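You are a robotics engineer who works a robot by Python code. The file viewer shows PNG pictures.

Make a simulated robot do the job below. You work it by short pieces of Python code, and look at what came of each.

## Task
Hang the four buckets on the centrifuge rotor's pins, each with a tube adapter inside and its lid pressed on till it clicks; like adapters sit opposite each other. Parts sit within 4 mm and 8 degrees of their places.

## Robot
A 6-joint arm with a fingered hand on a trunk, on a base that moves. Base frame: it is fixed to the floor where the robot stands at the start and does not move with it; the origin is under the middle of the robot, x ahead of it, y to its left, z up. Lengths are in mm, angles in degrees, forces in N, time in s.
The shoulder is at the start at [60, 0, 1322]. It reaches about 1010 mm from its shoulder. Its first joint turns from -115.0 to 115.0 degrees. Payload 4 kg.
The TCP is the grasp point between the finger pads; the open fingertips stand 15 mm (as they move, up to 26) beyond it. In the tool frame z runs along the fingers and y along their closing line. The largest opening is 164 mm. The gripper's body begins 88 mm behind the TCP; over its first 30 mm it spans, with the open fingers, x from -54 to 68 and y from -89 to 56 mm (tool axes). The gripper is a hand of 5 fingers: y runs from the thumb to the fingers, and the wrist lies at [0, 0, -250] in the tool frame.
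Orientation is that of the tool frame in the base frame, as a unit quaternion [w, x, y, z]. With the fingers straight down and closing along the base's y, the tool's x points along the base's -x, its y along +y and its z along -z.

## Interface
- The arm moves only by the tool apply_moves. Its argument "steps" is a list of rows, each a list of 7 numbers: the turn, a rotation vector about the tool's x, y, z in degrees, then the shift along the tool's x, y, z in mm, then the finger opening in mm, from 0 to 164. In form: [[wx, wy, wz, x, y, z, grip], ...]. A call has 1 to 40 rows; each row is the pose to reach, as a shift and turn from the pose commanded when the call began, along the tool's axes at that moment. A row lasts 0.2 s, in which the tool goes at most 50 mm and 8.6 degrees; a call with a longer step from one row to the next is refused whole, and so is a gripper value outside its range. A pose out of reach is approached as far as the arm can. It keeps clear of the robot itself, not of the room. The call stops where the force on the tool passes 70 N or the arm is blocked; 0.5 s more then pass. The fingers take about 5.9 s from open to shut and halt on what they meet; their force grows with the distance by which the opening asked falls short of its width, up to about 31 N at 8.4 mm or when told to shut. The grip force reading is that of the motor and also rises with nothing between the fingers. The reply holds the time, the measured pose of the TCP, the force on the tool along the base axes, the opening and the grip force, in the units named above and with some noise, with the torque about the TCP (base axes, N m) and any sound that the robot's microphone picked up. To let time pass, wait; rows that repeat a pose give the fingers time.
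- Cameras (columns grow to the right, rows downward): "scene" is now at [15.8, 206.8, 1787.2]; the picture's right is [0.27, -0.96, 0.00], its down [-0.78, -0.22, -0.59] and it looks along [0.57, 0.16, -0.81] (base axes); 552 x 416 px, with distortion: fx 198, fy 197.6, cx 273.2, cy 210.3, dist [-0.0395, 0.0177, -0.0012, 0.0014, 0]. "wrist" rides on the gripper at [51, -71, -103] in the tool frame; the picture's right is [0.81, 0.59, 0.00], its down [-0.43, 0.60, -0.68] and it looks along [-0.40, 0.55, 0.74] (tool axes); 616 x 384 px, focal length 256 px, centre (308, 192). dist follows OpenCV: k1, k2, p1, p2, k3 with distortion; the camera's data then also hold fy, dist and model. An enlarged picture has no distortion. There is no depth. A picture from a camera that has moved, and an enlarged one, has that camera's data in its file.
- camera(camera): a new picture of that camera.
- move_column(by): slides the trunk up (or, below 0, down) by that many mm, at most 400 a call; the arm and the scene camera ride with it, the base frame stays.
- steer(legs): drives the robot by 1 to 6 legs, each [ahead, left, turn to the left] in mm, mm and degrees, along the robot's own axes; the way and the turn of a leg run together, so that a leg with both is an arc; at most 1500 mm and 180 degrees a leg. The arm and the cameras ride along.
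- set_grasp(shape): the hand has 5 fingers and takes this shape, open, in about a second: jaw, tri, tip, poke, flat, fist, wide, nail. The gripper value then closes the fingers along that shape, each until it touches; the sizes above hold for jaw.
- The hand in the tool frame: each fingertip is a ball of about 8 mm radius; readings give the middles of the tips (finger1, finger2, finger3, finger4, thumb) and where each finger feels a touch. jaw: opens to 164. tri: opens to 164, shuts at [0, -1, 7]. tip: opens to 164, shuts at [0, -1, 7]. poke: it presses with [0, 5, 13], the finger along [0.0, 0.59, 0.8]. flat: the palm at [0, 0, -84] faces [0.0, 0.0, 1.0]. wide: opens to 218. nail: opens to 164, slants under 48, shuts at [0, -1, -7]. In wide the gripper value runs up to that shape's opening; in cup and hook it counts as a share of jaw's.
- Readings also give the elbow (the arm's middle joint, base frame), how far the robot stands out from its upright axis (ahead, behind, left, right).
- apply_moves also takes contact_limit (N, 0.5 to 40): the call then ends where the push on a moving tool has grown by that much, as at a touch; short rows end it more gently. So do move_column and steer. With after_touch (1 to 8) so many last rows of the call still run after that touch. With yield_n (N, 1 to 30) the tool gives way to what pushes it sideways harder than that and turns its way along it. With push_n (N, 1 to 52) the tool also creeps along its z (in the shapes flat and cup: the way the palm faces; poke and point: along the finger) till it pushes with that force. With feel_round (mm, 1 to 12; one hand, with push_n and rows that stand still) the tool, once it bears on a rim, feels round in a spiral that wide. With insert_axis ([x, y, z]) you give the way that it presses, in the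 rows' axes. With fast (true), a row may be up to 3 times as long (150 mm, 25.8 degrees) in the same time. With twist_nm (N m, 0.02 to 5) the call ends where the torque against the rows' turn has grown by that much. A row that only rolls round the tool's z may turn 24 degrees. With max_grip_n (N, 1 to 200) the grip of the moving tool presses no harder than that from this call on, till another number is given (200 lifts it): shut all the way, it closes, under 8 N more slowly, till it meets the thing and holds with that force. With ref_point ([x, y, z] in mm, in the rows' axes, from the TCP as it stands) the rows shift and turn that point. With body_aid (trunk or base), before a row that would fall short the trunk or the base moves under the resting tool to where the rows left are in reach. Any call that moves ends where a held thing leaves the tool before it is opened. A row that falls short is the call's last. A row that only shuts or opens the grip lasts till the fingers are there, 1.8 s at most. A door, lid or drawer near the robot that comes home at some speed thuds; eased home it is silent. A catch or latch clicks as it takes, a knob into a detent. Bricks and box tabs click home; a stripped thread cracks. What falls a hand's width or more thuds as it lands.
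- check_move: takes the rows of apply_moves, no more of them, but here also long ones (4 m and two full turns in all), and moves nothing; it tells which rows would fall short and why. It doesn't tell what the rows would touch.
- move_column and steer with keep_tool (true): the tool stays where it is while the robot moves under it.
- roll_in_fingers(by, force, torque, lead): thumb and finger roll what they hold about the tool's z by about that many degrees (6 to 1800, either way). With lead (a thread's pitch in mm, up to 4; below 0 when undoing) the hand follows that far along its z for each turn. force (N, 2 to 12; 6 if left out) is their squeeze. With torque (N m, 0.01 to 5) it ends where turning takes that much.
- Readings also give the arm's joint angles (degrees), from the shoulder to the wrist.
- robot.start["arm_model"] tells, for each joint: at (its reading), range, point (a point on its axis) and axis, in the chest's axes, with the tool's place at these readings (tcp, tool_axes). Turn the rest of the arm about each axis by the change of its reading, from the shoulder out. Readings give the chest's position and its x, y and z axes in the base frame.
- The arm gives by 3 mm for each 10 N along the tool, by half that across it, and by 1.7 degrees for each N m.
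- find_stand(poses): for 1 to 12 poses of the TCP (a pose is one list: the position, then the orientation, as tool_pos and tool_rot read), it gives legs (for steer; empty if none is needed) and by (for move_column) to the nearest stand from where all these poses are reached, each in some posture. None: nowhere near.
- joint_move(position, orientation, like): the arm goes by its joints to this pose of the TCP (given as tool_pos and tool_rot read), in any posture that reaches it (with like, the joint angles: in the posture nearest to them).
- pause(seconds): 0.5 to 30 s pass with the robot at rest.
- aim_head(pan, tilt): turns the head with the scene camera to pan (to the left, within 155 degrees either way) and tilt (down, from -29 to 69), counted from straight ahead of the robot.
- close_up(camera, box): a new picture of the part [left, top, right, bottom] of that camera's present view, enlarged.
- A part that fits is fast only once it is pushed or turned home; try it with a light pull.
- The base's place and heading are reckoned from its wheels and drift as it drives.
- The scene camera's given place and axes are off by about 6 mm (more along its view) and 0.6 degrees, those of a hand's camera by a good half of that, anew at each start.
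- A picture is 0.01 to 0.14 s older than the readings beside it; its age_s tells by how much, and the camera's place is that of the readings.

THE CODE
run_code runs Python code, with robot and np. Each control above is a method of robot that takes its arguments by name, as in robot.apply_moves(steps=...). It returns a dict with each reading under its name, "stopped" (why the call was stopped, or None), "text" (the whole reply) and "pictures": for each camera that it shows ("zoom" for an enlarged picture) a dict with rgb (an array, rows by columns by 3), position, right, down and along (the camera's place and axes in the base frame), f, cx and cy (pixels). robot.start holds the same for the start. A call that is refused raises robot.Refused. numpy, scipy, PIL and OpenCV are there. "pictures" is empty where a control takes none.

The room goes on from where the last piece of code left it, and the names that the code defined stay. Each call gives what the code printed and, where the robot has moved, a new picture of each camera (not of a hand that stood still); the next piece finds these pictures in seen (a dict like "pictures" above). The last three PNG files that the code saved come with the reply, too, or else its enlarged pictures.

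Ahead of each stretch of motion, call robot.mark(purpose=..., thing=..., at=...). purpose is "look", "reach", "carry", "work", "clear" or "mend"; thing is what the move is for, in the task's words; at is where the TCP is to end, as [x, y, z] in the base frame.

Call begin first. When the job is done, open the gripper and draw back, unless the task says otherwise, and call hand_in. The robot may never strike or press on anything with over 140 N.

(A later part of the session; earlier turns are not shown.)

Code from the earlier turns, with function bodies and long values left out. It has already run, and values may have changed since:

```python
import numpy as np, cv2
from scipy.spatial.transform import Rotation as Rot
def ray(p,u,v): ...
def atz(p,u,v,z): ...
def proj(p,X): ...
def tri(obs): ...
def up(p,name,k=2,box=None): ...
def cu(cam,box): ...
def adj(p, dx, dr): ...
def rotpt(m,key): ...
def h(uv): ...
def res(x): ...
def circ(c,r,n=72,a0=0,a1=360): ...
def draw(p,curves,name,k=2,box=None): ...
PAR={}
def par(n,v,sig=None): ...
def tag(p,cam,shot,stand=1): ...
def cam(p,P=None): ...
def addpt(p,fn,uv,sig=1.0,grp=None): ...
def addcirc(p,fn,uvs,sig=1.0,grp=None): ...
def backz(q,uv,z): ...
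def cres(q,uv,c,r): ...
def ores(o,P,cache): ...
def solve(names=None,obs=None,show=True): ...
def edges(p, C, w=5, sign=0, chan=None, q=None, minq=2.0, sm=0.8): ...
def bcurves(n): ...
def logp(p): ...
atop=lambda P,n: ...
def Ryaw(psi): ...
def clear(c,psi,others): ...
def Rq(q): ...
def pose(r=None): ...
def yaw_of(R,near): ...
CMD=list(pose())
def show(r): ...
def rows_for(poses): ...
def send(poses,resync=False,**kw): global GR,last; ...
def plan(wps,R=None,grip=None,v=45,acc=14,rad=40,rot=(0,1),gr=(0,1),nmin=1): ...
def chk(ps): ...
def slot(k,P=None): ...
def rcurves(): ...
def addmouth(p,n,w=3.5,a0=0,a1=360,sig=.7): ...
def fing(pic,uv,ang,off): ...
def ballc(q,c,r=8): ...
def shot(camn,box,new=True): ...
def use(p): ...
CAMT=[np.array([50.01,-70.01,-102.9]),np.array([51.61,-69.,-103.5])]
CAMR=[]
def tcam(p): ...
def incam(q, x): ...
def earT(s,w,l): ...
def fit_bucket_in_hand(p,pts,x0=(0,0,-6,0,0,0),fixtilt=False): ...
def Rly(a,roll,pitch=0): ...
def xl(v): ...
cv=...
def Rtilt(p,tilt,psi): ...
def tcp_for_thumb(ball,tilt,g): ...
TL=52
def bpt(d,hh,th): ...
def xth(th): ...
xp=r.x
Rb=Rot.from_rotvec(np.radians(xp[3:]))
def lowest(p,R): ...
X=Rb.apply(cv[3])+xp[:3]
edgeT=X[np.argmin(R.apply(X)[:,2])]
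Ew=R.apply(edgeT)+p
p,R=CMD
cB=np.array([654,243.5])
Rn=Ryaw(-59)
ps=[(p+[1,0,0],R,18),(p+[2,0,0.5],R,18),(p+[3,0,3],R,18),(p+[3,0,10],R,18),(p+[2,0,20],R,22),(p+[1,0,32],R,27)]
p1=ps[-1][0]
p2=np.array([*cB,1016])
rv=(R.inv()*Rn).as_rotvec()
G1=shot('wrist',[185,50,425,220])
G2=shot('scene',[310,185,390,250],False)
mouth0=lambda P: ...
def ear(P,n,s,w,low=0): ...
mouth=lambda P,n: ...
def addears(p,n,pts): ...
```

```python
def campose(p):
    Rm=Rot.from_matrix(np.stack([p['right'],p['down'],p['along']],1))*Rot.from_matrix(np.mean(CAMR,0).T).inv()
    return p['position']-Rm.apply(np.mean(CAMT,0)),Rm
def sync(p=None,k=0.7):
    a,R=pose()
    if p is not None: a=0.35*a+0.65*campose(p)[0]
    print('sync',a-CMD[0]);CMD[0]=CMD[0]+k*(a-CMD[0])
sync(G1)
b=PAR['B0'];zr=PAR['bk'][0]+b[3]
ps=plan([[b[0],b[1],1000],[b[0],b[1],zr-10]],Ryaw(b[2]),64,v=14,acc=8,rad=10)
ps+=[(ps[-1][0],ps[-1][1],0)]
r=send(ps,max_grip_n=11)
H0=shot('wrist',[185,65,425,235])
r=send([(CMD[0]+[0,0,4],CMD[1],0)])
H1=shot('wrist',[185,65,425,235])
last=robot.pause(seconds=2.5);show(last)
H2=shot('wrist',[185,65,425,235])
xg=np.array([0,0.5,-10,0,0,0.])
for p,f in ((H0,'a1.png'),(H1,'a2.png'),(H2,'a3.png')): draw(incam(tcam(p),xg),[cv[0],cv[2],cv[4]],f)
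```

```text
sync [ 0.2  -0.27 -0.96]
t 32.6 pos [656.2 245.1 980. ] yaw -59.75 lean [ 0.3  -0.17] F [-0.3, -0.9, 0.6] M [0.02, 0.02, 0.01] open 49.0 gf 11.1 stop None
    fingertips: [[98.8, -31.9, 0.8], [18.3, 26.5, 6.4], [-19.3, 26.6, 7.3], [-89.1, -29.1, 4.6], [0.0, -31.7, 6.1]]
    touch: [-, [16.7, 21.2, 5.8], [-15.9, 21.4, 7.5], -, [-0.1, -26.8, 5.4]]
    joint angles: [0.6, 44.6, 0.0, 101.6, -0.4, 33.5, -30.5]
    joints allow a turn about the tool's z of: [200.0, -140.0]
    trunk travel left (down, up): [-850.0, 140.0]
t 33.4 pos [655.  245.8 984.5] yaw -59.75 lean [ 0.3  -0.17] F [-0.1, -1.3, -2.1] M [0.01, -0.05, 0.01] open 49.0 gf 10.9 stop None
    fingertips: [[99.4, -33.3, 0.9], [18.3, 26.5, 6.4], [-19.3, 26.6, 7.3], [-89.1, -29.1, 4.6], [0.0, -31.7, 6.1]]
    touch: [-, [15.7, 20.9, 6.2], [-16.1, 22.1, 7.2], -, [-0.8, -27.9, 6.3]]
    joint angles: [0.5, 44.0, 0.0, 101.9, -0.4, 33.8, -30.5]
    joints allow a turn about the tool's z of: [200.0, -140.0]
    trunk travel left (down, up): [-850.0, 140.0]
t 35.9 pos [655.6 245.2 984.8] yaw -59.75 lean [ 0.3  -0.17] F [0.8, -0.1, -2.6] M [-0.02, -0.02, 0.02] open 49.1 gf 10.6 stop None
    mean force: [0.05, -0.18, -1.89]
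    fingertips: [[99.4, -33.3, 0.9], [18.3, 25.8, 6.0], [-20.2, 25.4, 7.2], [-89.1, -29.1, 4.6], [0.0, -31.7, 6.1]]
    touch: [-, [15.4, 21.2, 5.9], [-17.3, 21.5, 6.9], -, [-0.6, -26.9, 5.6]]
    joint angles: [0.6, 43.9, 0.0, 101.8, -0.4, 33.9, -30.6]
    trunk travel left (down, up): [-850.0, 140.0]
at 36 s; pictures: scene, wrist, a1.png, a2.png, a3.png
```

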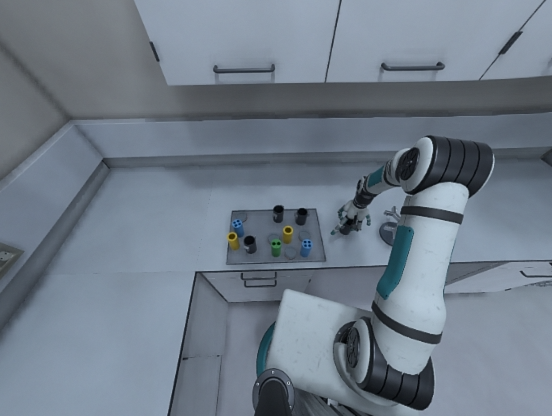

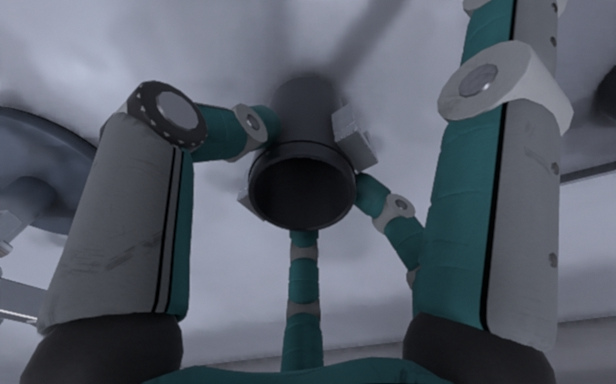

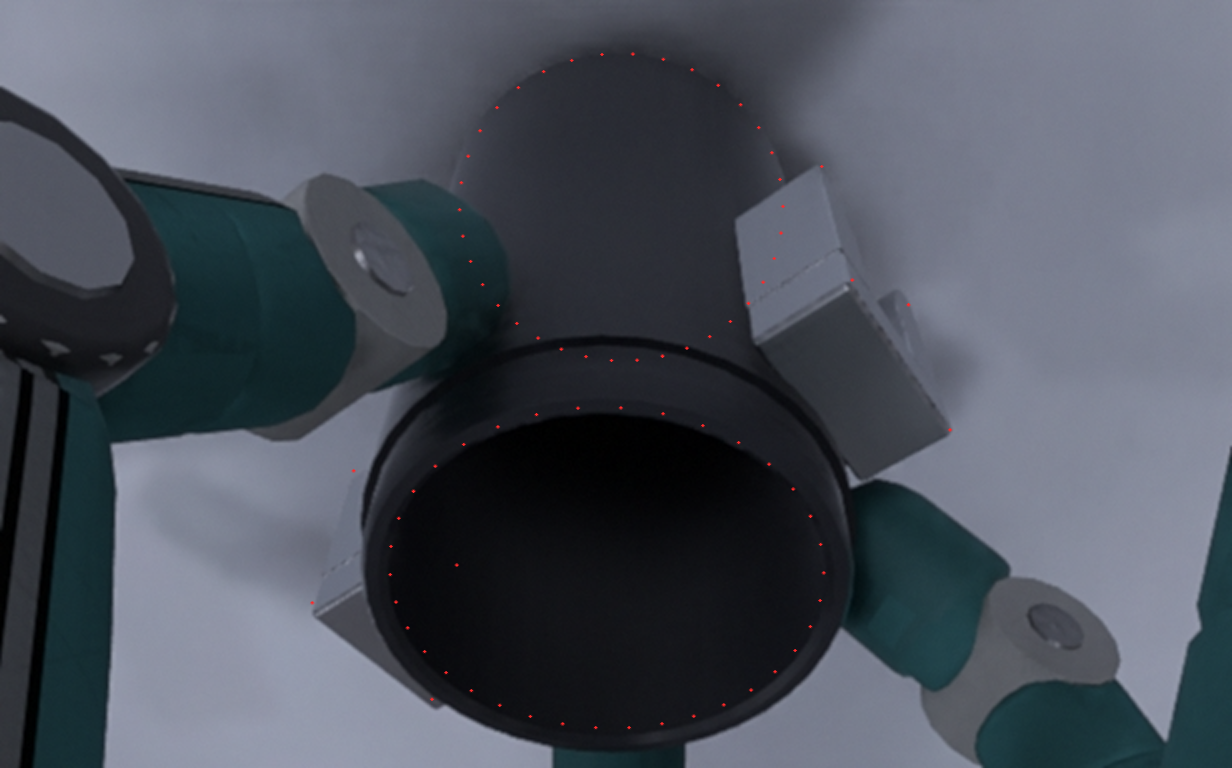

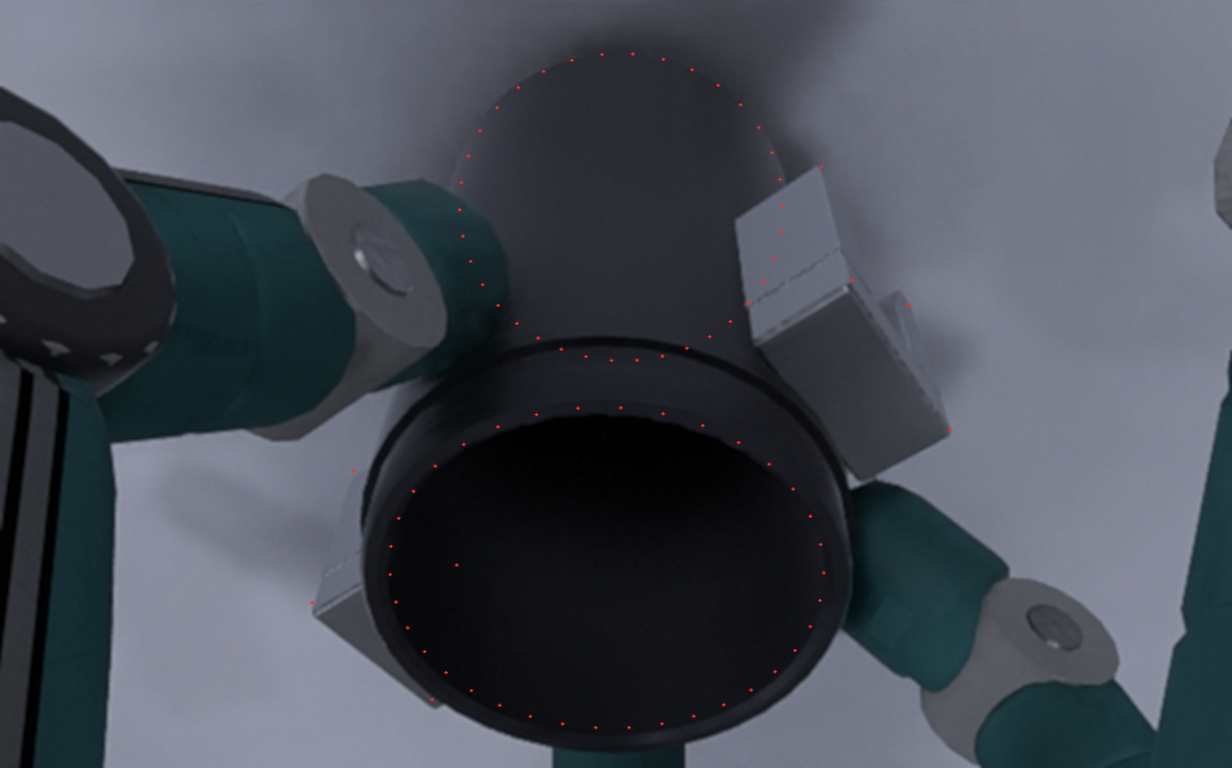

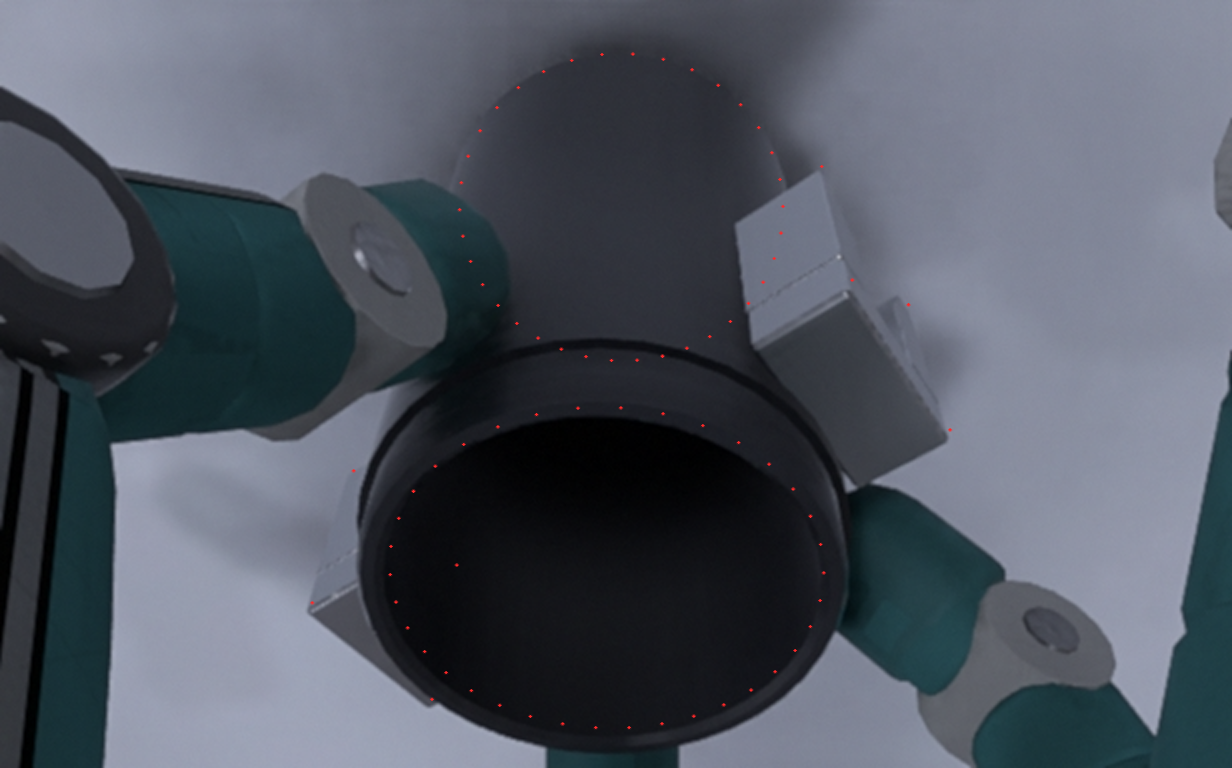

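```python
r=send([(CMD[0],CMD[1],47)],max_grip_n=200)
H3=shot('wrist',[185,65,425,235])
last=robot.pause(seconds=2.5);show(last)
H4=shot('wrist',[185,65,425,235])
for p,f in ((H3,'a1.png'),(H4,'a2.png')): draw(incam(tcam(p),xg),[cv[0],cv[2],cv[4]],f)
```

```text
t 36.3 pos [655.6 245.2 984.8] yaw -59.75 lean [ 0.3  -0.17] F [1.0, -0.7, -1.9] M [-0.01, -0.03, -0.01] open 49.2 gf 10.0 stop None
    mean force: [0.02, 0.1, -1.79]
    fingertips: [[99.4, -33.3, 0.9], [18.3, 25.8, 6.0], [-19.6, 26.9, 6.1], [-89.1, -29.1, 4.6], [0.0, -31.7, 6.1]]
    touch: [-, [15.1, 21.9, 5.8], [-17.2, 21.6, 5.6], -, [-1.2, -26.0, 5.5]]
    joint angles: [0.6, 43.9, 0.0, 101.8, -0.4, 33.9, -30.6]
    joints allow a turn about the tool's z of: [200.0, -140.0]
    trunk travel left (down, up): [-850.0, 140.0]
t 38.8 pos [655.6 245.1 984.8] yaw -59.75 lean [ 0.3  -0.17] F [0.2, 0.2, -2.0] M [-0.01, -0.04, 0.03] open 49.7 gf 9.1 stop None
    mean force: [0.01, -0.12, -1.93]
    fingertips: [[99.4, -33.3, 0.9], [19.0, 26.5, 5.6], [-20.2, 27.0, 6.9], [-89.1, -29.1, 4.6], [0.0, -31.7, 6.1]]
    touch: [-, [15.1, 21.2, 5.9], [-16.0, 22.4, 7.9], -, [-1.5, -27.0, 6.5]]
    joint angles: [0.6, 43.9, 0.0, 101.8, -0.4, 33.9, -30.6]
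    trunk travel left (down, up): [-850.0, 140.0]
at 39 s; pictures: scene, wrist, a1.png, a2.png
```

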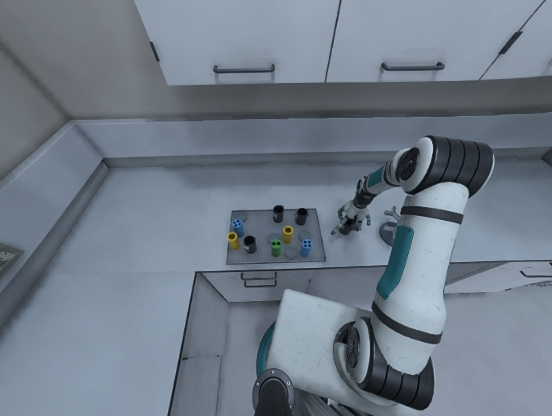

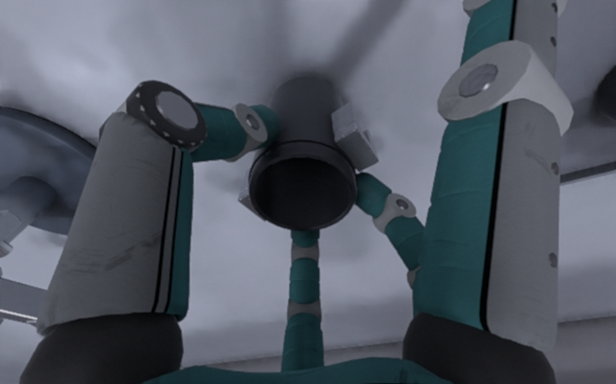

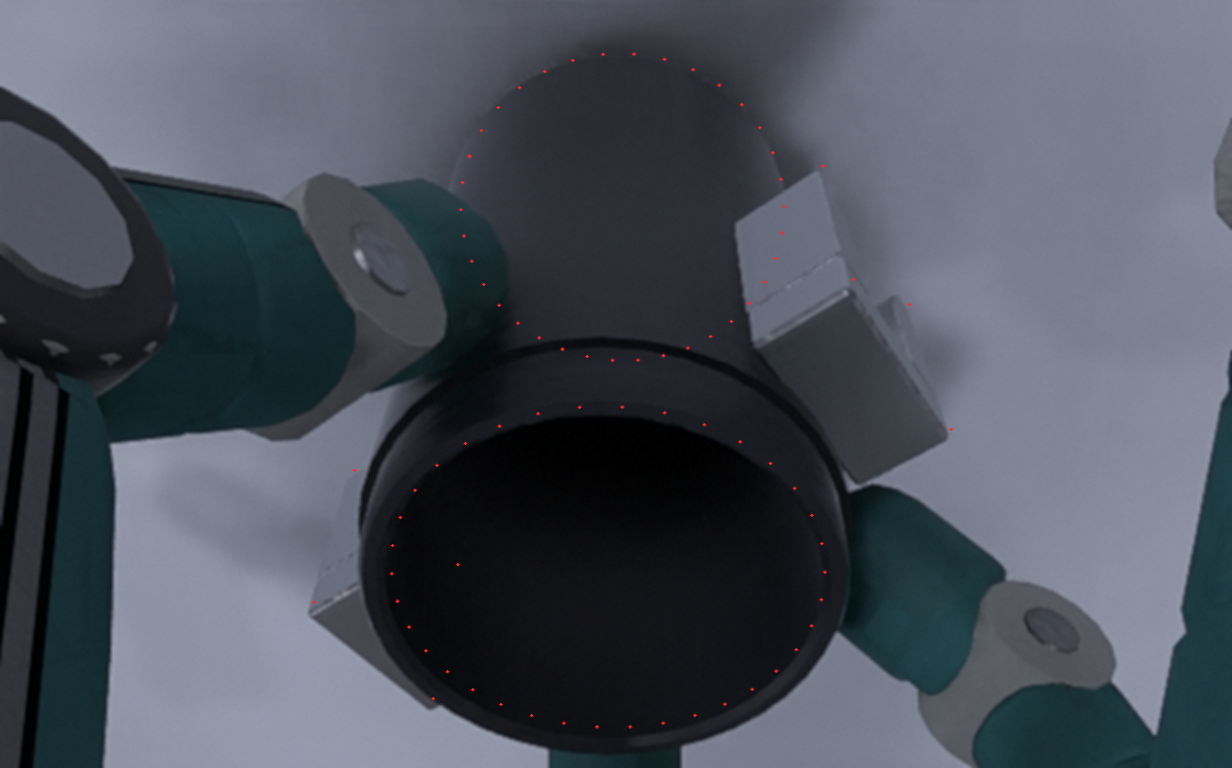

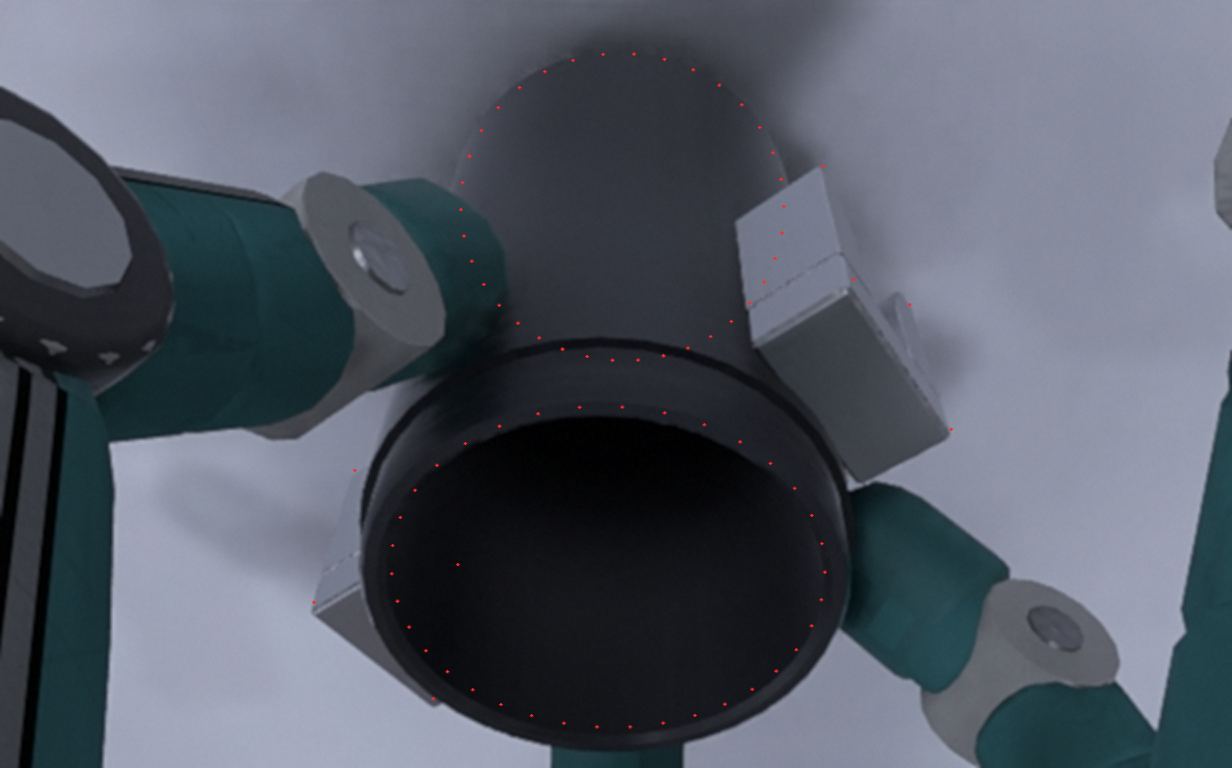

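```python
sync(H4)
s=slot(2);psi=PAR['rot'][2]-90
robot.mark(purpose='carry',thing='bucket',at=[s[0],s[1],s[2]+9])
c=CMD[0]
ps=plan([[c[0]-8,c[1]-55,1118],[s[0],s[1],1118],[s[0],s[1],1100]],Ryaw(psi),47,v=26,acc=7,rad=[70,18]);print(len(ps))
r=send(ps)
E2=shot('wrist',[170,0,460,235]);E3=shot('scene',[360,190,440,250],False)
draw(cam(E2),rcurves(),'a1.png');draw(cam(E3),rcurves(),'a2.png');draw(incam(tcam(E2),xg),[cv[0],cv[2],cv[4]],'a3.png')
```

```text
sync [-1.57  1.47  0.27]
17
t 43.2 pos [ 624.     2.6 1098.9] yaw -91.94 lean [-0.09 -0.24] F [0.4, -0.3, -2.5] M [0.02, 0.0, 0.01] open 49.7 gf 9.6 stop None
    fingertips: [[99.4, -33.3, 0.9], [18.8, 24.6, 6.4], [-19.6, 26.5, 7.2], [-89.1, -29.1, 4.6], [0.0, -31.7, 6.1]]
    touch: [-, [15.3, 20.7, 6.3], [-17.1, 22.2, 6.6], -, [-1.1, -27.0, 6.3]]
    joint angles: [26.3, 34.4, 0.0, 97.4, -0.2, 48.1, -24.2]
    joints allow a turn about the tool's z of: [190.0, -140.0]
    trunk travel left (down, up): [-850.0, 140.0]
at 43 s; pictures: scene, wrist, a1.png, a2.png, a3.png
```

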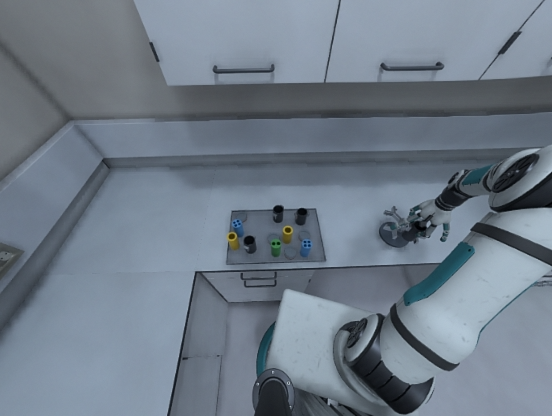

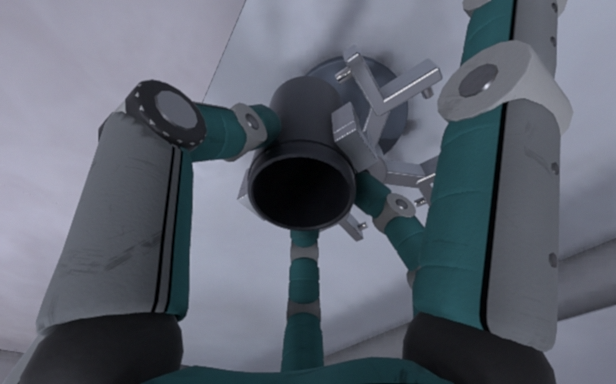

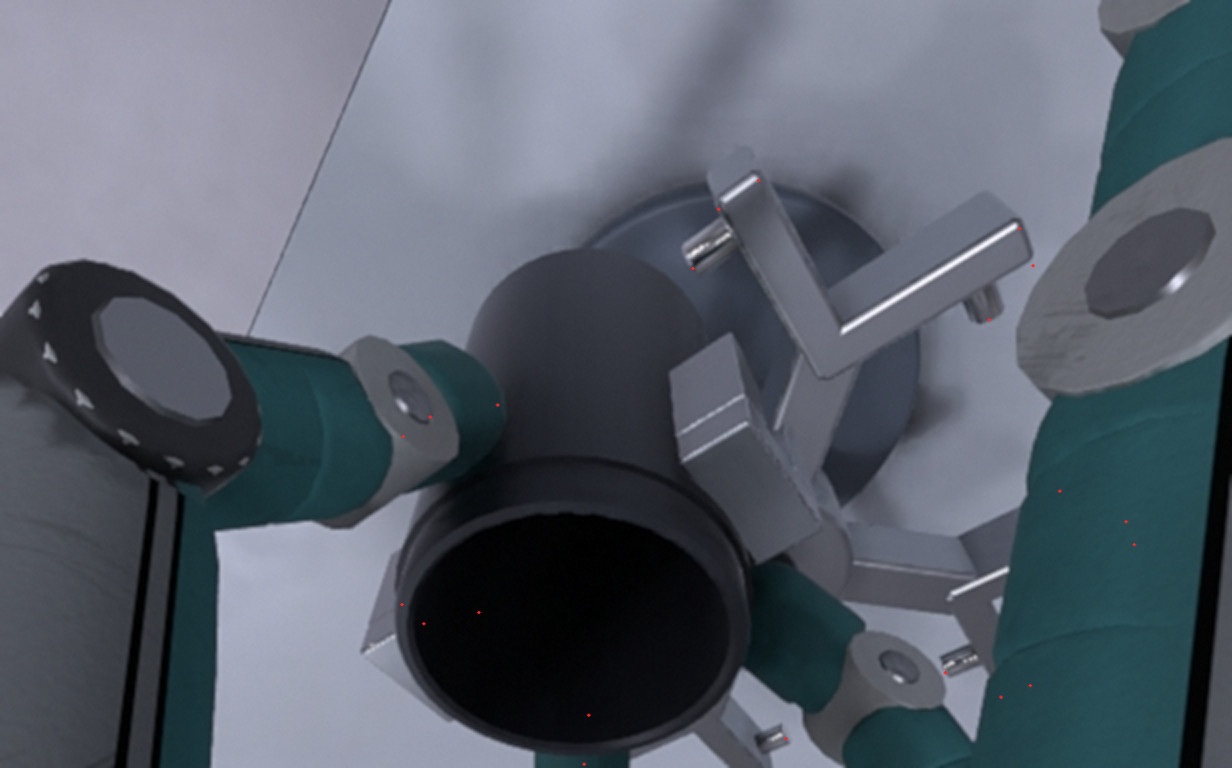

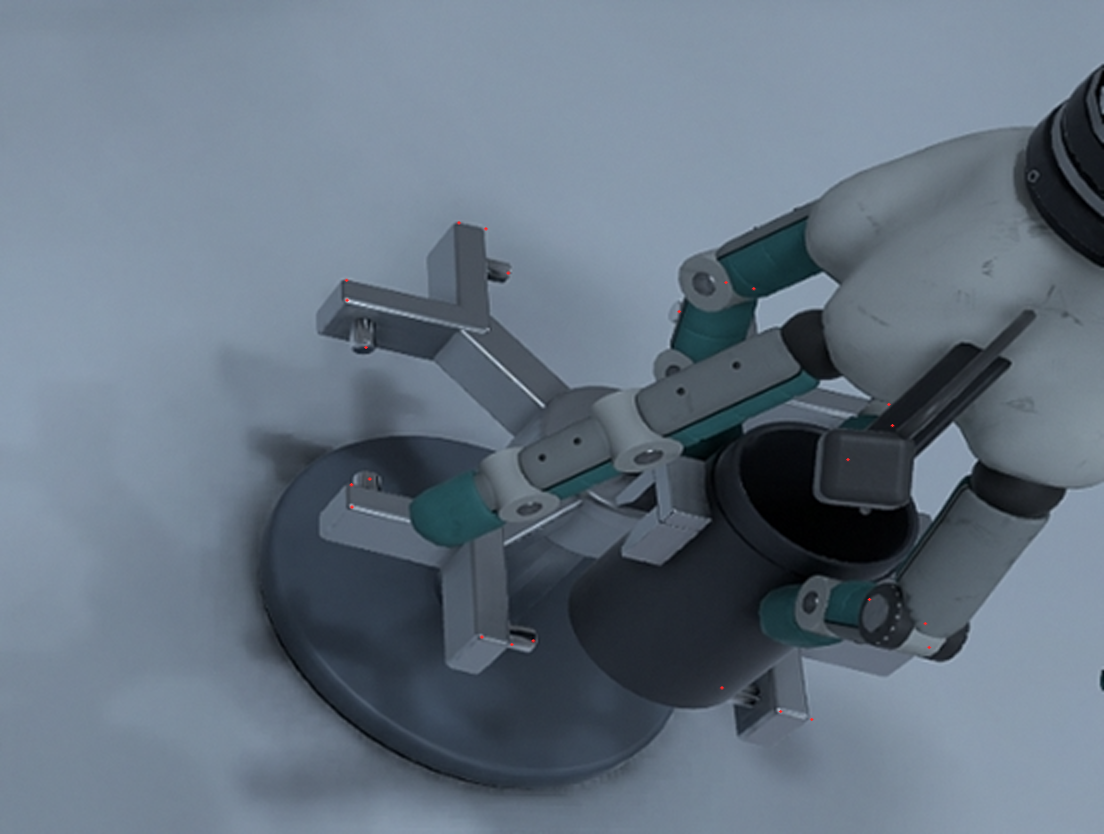

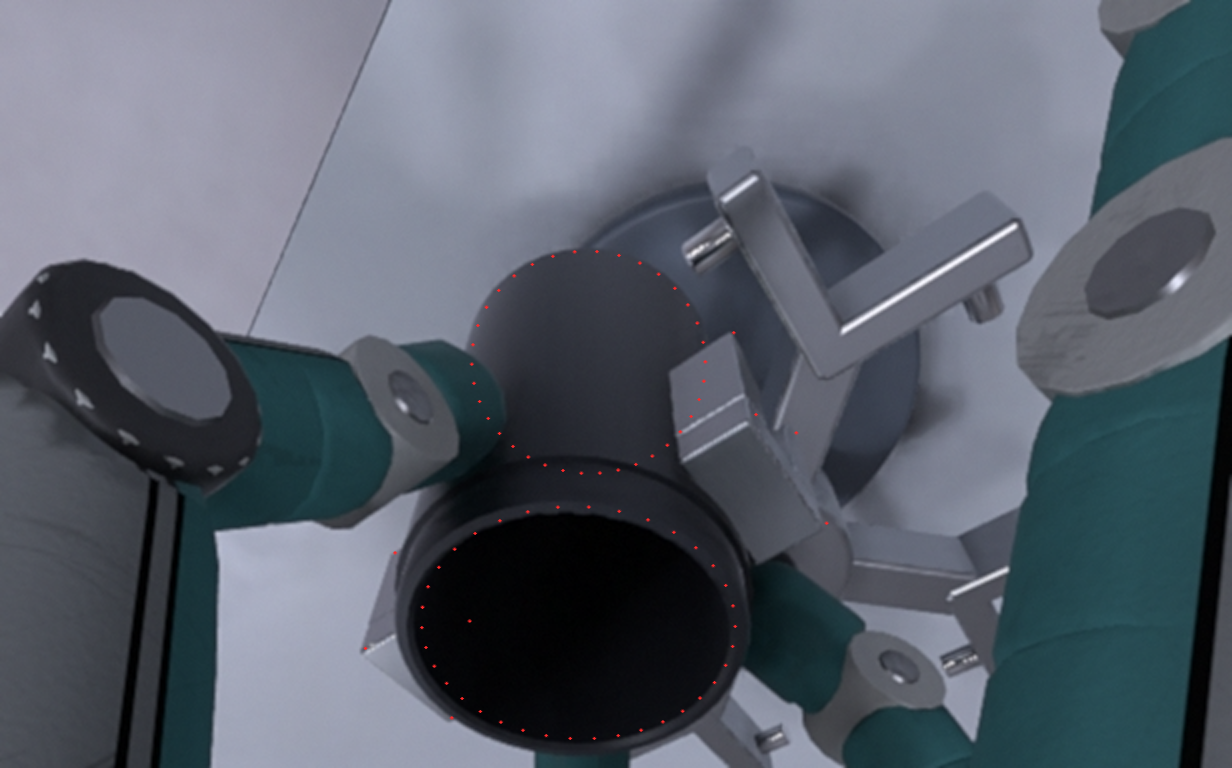

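```python
def rotpt(m,key):
    cx,cy,th,zp,Rp,g,a,t,Re,zt,zk=m
    k,s,ty=key
    an=np.radians(th+90*k);e=np.array([np.cos(an),np.sin(an),0]);n=np.array([-np.sin(an),np.cos(an),0])
    r,w,z={'p':(Rp,g,zp),'i':(Re,a,zt),'o':(Re,a+t,zt),'k':(0,0,zk),'c':(a,a,zt),'d':(a+t,a+t,zt)}[ty]
    return np.array([cx,cy,z])+r*e+s*w*n
def addrot(p,pts):
    use(p)
    for k,uv in pts.items(): addpt(p,lambda P,k=k:rotpt(P['rot'],k),h(uv),1.5 if k[2]=='p' else 1,grp='rot')
addrot(E2,{(2,-1,'p'):(690,258),(2,-1,'i'):(719,202),(2,-1,'o'):(758,172),(1,1,'o'):(1018,221),(1,1,'i'):(1033,259),(1,1,'p'):(986,314),(0,1,'p'):(943,666),(0,-1,'p'):(784,734),(1,1,'d'):(841,333),(1,1,'c'):(820,381),(0,1,'c'):(949,599)})
solve(['eS','eW','odo','rot','bk','B0','B1','B2','B3','B4','ad','Y1','Y2','U1','U2','G','tn2']+[k for k in PAR if k[0] in 'sw'])
xb=fit_bucket_in_hand(E2,{(1,-1,0):(749,421),(1,1,0):(822,528),(1,-1,1):(730,334),(-1,-1,0):(360,652)},x0=(0,0.8,-10.5,0,0,0))
print(PAR[E2['shot']],campose(E2)[0],pose()[0],CMD[0],slot(2))
print(np.degrees((CMD[1].inv()*campose(E2)[1]).as_rotvec()),np.degrees((CMD[1].inv()*pose()[1]).as_rotvec()))
print(np.array(CAMT))
```

```text
eS [ 2.18  5.81  6.51 -0.16 -0.17  0.03] +- [1.26 1.57 1.06 0.09 0.08 0.07]
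eW [ 3.65  0.82  5.18  0.41 -0.4  -0.51] +- [0.51 0.73 0.82 0.08 0.08 0.08]
odo [ 1.74 -1.05 -0.08] +- [0.71 0.87 0.07]
rot [ 700.97   -0.1    -2.02 1006.13   77.99   28.52   40.02    9.01   88.06 1015.31 1025.28] +- [0.59 0.51 0.07 1.1  0.17 0.13 0.11 0.13 0.14 1.08 1.19]
bk [994.07  22.77  36.69  10.59  10.79  37.01] +- [1.02 0.04 0.08 0.07 0.12 0.3 ]
B0 [657.51 243.64 -59.88  -3.25] +- [0.66 0.63 0.25 0.64]
B1 [598.42 685.41  -1.21] +- [0.55 0.58 0.19]
B2 [638.89 586.2  -19.35] +- [0.54 0.52 0.24]
B3 [654.25 469.71 119.59] +- [0.52 0.47 0.23]
B4 [439.21 666.85  -8.57] +- [0.54 0.59 0.42]
ad [1003.08   22.48] +- [1.15 0.04]
Y1 [432.17 745.38] +- [0.63 0.7 ]
Y2 [530.63 513.26] +- [0.57 0.5 ]
U1 [502.94 749.04] +- [0.66 0.71]
U2 [485.74 417.83] +- [0.53 0.46]
G [451.32 547.64] +- [0.53 0.53]
tn2 [0.08 0.16 0.19] +- [0.5 0.5 0.6]
in hand [ -0.69   0.43 -11.13   0.22   1.08  -0.39  87.06] rms 0.41
[ 0.03  0.15 -0.   -0.02  0.01 -0.  ] [ 623.54    1.95 1098.97] [ 624.     2.6 1098.9] [ 623.43    2.04 1100.  ] [ 623.04    2.65 1006.13]
[ 0.05 -0.2  -0.03] [ 0.08 -0.24 -0.04]
[[  50.01  -70.01 -102.9 ]
 [  51.61  -69.   -103.5 ]
 [  52.31  -70.37 -103.36]
 [  51.62  -68.95 -102.47]
 [  52.43  -70.94 -101.56]
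 [  51.14  -70.92 -102.95]
 [  51.49  -70.66 -103.61]
 [  51.79  -68.96 -103.18]
 [  50.97  -68.75 -103.17]
 [  50.69  -70.06 -104.08]
 [  50.69  -70.06 -104.08]
 [  50.78  -70.01 -104.08]
 [  50.5   -70.41 -103.32]]
at 43 s; pictures: none, as the robot has not moved
```

```python
def syncR(p,k=1.0):
    a,R=pose();b,R2=campose(p);a=.3*a+.7*b
    dr=.5*((CMD[1].inv()*R).as_rotvec()+(CMD[1].inv()*R2).as_rotvec())
    print('sync',a-CMD[0],np.degrees(dr));CMD[0]=CMD[0]+k*(a-CMD[0]);CMD[1]=CMD[1]*Rot.from_rotvec(k*dr)
def place(x,target,psi):
    Rt=Ryaw(psi)*Rot.from_rotvec(np.radians(x[3:6])).inv();return np.array(target,float)-Rt.apply(x[:3]),Rt
syncR(E2)
s=slot(2);pt,Rt=place(xb,s+[0,0,20],PAR['rot'][2]-90)
ps=[(np.array([pt[0],pt[1],CMD[0][2]-8]),Rt,47),(pt+[0,0,40],Rt,47),(pt+[0,0,6],Rt,47),(pt+[0,0,3],Rt,47),(pt,Rt,47)]
print(pt)
r=send(ps,contact_limit=3.5)
E4=shot('wrist',[170,40,460,275]);E5=shot('scene',[370,200,440,252],False)
draw(cam(E4),rcurves(),'a1.png');up(E5,'a2.png')
```

```text
sync [ 0.24  0.11 -1.05] [ 0.06 -0.22 -0.04]
[ 622.67    3.14 1014.98]
t 47.2 pos [ 622.8    3.8 1015.9] yaw -92.60 lean [ 0.63 -0.99] F [-0.3, -0.8, 2.0] M [0.08, -0.06, -0.02] open 50.2 gf 10.0 stop None
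    fingertips: [[99.4, -33.3, 0.9], [18.7, 24.6, 5.8], [-19.3, 26.1, 6.1], [-89.1, -29.1, 4.6], [0.0, -31.7, 6.1]]
    touch: [-, [20.0, 27.6, 5.0], [-16.0, 21.6, 6.2], -, [-1.3, -27.4, 5.8]]
    joint angles: [26.0, 42.5, 0.0, 98.2, -0.8, 38.3, -22.9]
    joints allow a turn about the tool's z of: [190.0, -150.0]
    trunk travel left (down, up): [-850.0, 140.0]
at 47 s; pictures: scene, wrist, a1.png, a2.png
```

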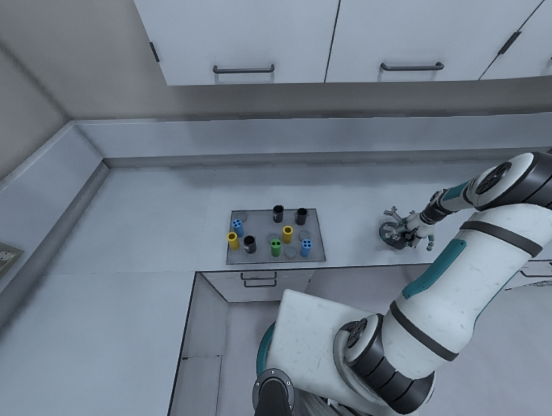

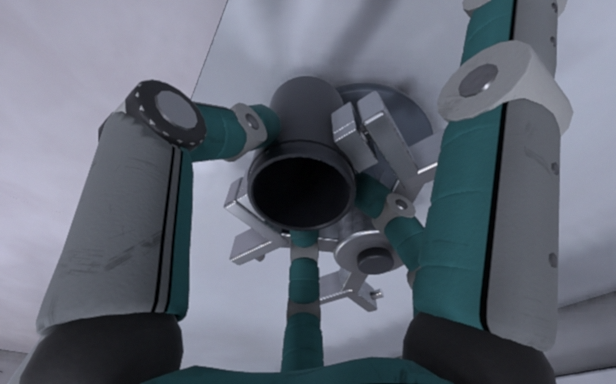

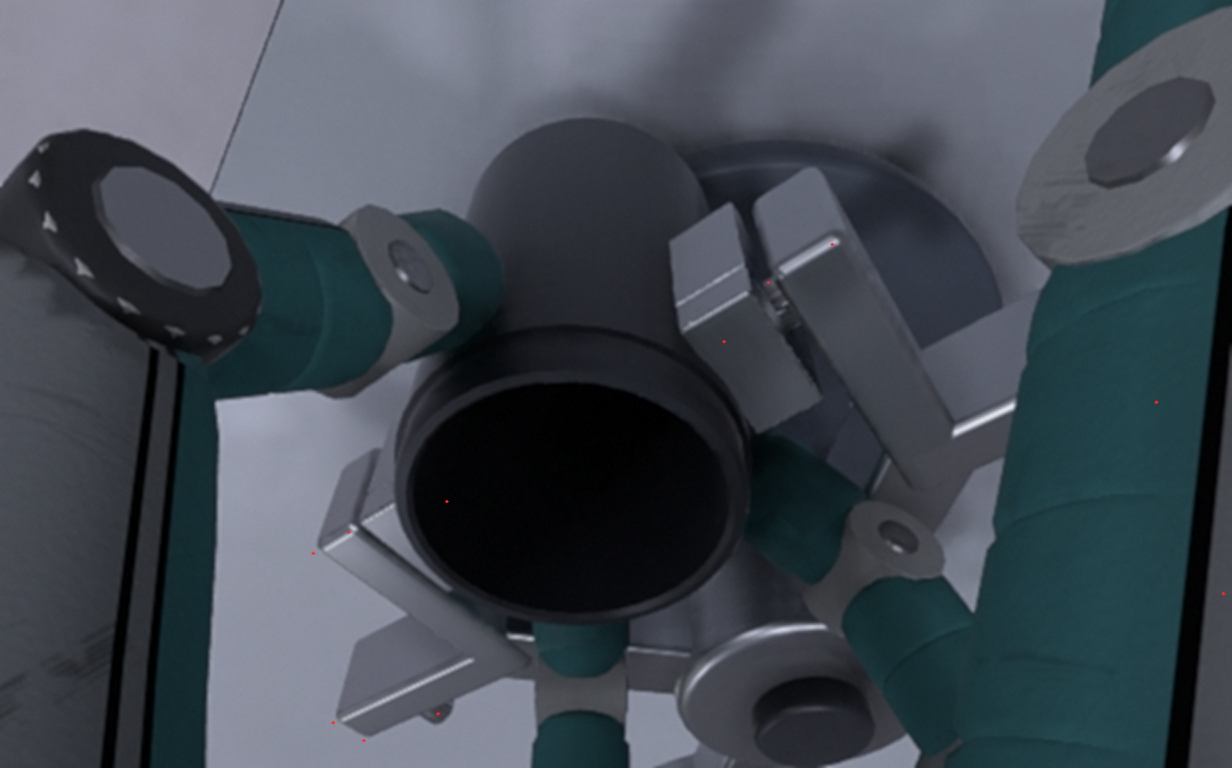

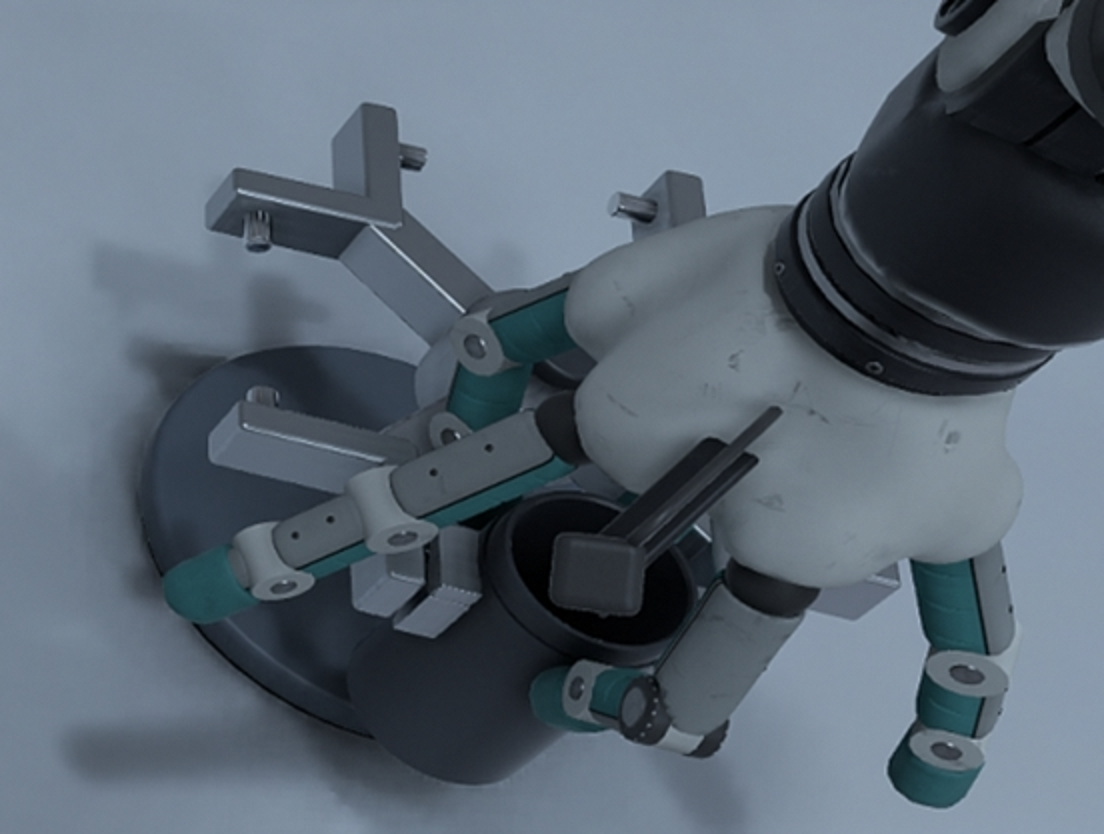

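```python
addrot(E4,{(2,-1,'i'):(775,275),(2,-1,'o'):(838,235),(2,1,'i'):(355,524),(2,1,'o'):(319,546),(3,-1,'o'):(337,717),(3,-1,'i'):(367,737),(1,1,'d'):(952,435)})
def release_bucket(k):
    p,R=CMD;s=slot(k);out=s-[*PAR['rot'][:2],s[2]];out/=np.linalg.norm(out)
    robot.mark(purpose='clear',thing='bucket',at=[p[0],p[1],p[2]+42])
    return send([(p+[0,0,.3],R,53),(p+[0,0,.7]+.4*out,R,56),(p+[0,0,1.5]+.7*out,R,56),(p+[0,0,4]+.7*out,R,59),(p+[0,0,9]+.5*out,R,62),(p+[0,0,18],R,66),(p+[0,0,30],R,70),(p+[0,0,42],R,73)])
r=release_bucket(2)
K2=shot('wrist',[170,20,460,255]);K2s=shot('scene',[370,200,440,252],False)
draw(cam(K2),rcurves()+[circ(slot(2)+[0,0,18.8],22.8,36)],'a1.png')
b=PAR['B3']
robot.mark(purpose='reach',thing='bucket',at=[b[0],b[1],986])
c=CMD[0]
ps=plan([[c[0]+6,c[1]+90,1075],[b[0]-5,b[1]-70,1062],[b[0],b[1],1028]],Ryaw(b[2]-180),73,v=44,acc=12,rad=70);print(len(ps))
r=send(ps)
G1=shot('wrist',[185,35,425,205]);G2=shot('scene',[372,202,434,250],False)
draw(cam(G1),bcurves('B3')[:2],'a2.png');draw(cam(G2),rcurves()+[circ(slot(2)+[0,0,18.8],22.8,36),circ(slot(2)+[0,0,18.8-87],26,36)],'a3.png')
```

```text
t 49.7 pos [ 622.9    3.8 1058.8] yaw -92.52 lean [ 0.54 -1.07] F [0.4, 0.2, 0.4] M [-0.02, -0.03, 0.0] open 73.4 gf 0.1 stop None
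    fingertips: [[111.0, -36.2, -8.9], [26.8, 35.7, 7.1], [-26.7, 36.1, 5.8], [-111.0, -36.3, -9.4], [-0.1, -44.6, 5.4]]
    joint angles: [25.9, 37.9, 0.0, 98.7, -0.9, 42.5, -22.8]
    joints allow a turn about the tool's z of: [190.0, -150.0]
    trunk travel left (down, up): [-850.0, 140.0]
15
t 53.7 pos [ 655.9  469.2 1030.7] yaw -60.51 lean [-0.16 -0.04] F [-0.4, 0.6, -0.1] M [0.04, 0.01, 0.01] open 73.5 gf 0.0 stop None
    fingertips: [[112.9, -37.2, -10.8], [26.8, 35.7, 7.1], [-26.7, 36.1, 5.8], [-113.0, -37.0, -11.5], [-0.1, -44.6, 5.4]]
    joint angles: [-22.3, 43.5, 0.0, 93.5, 0.1, 42.8, -7.4]
    joints allow a turn about the tool's z of: [180.0, -160.0]
    trunk travel left (down, up): [-850.0, 140.0]
at 54 s; pictures: scene, wrist, a1.png, a2.png, a3.png
```

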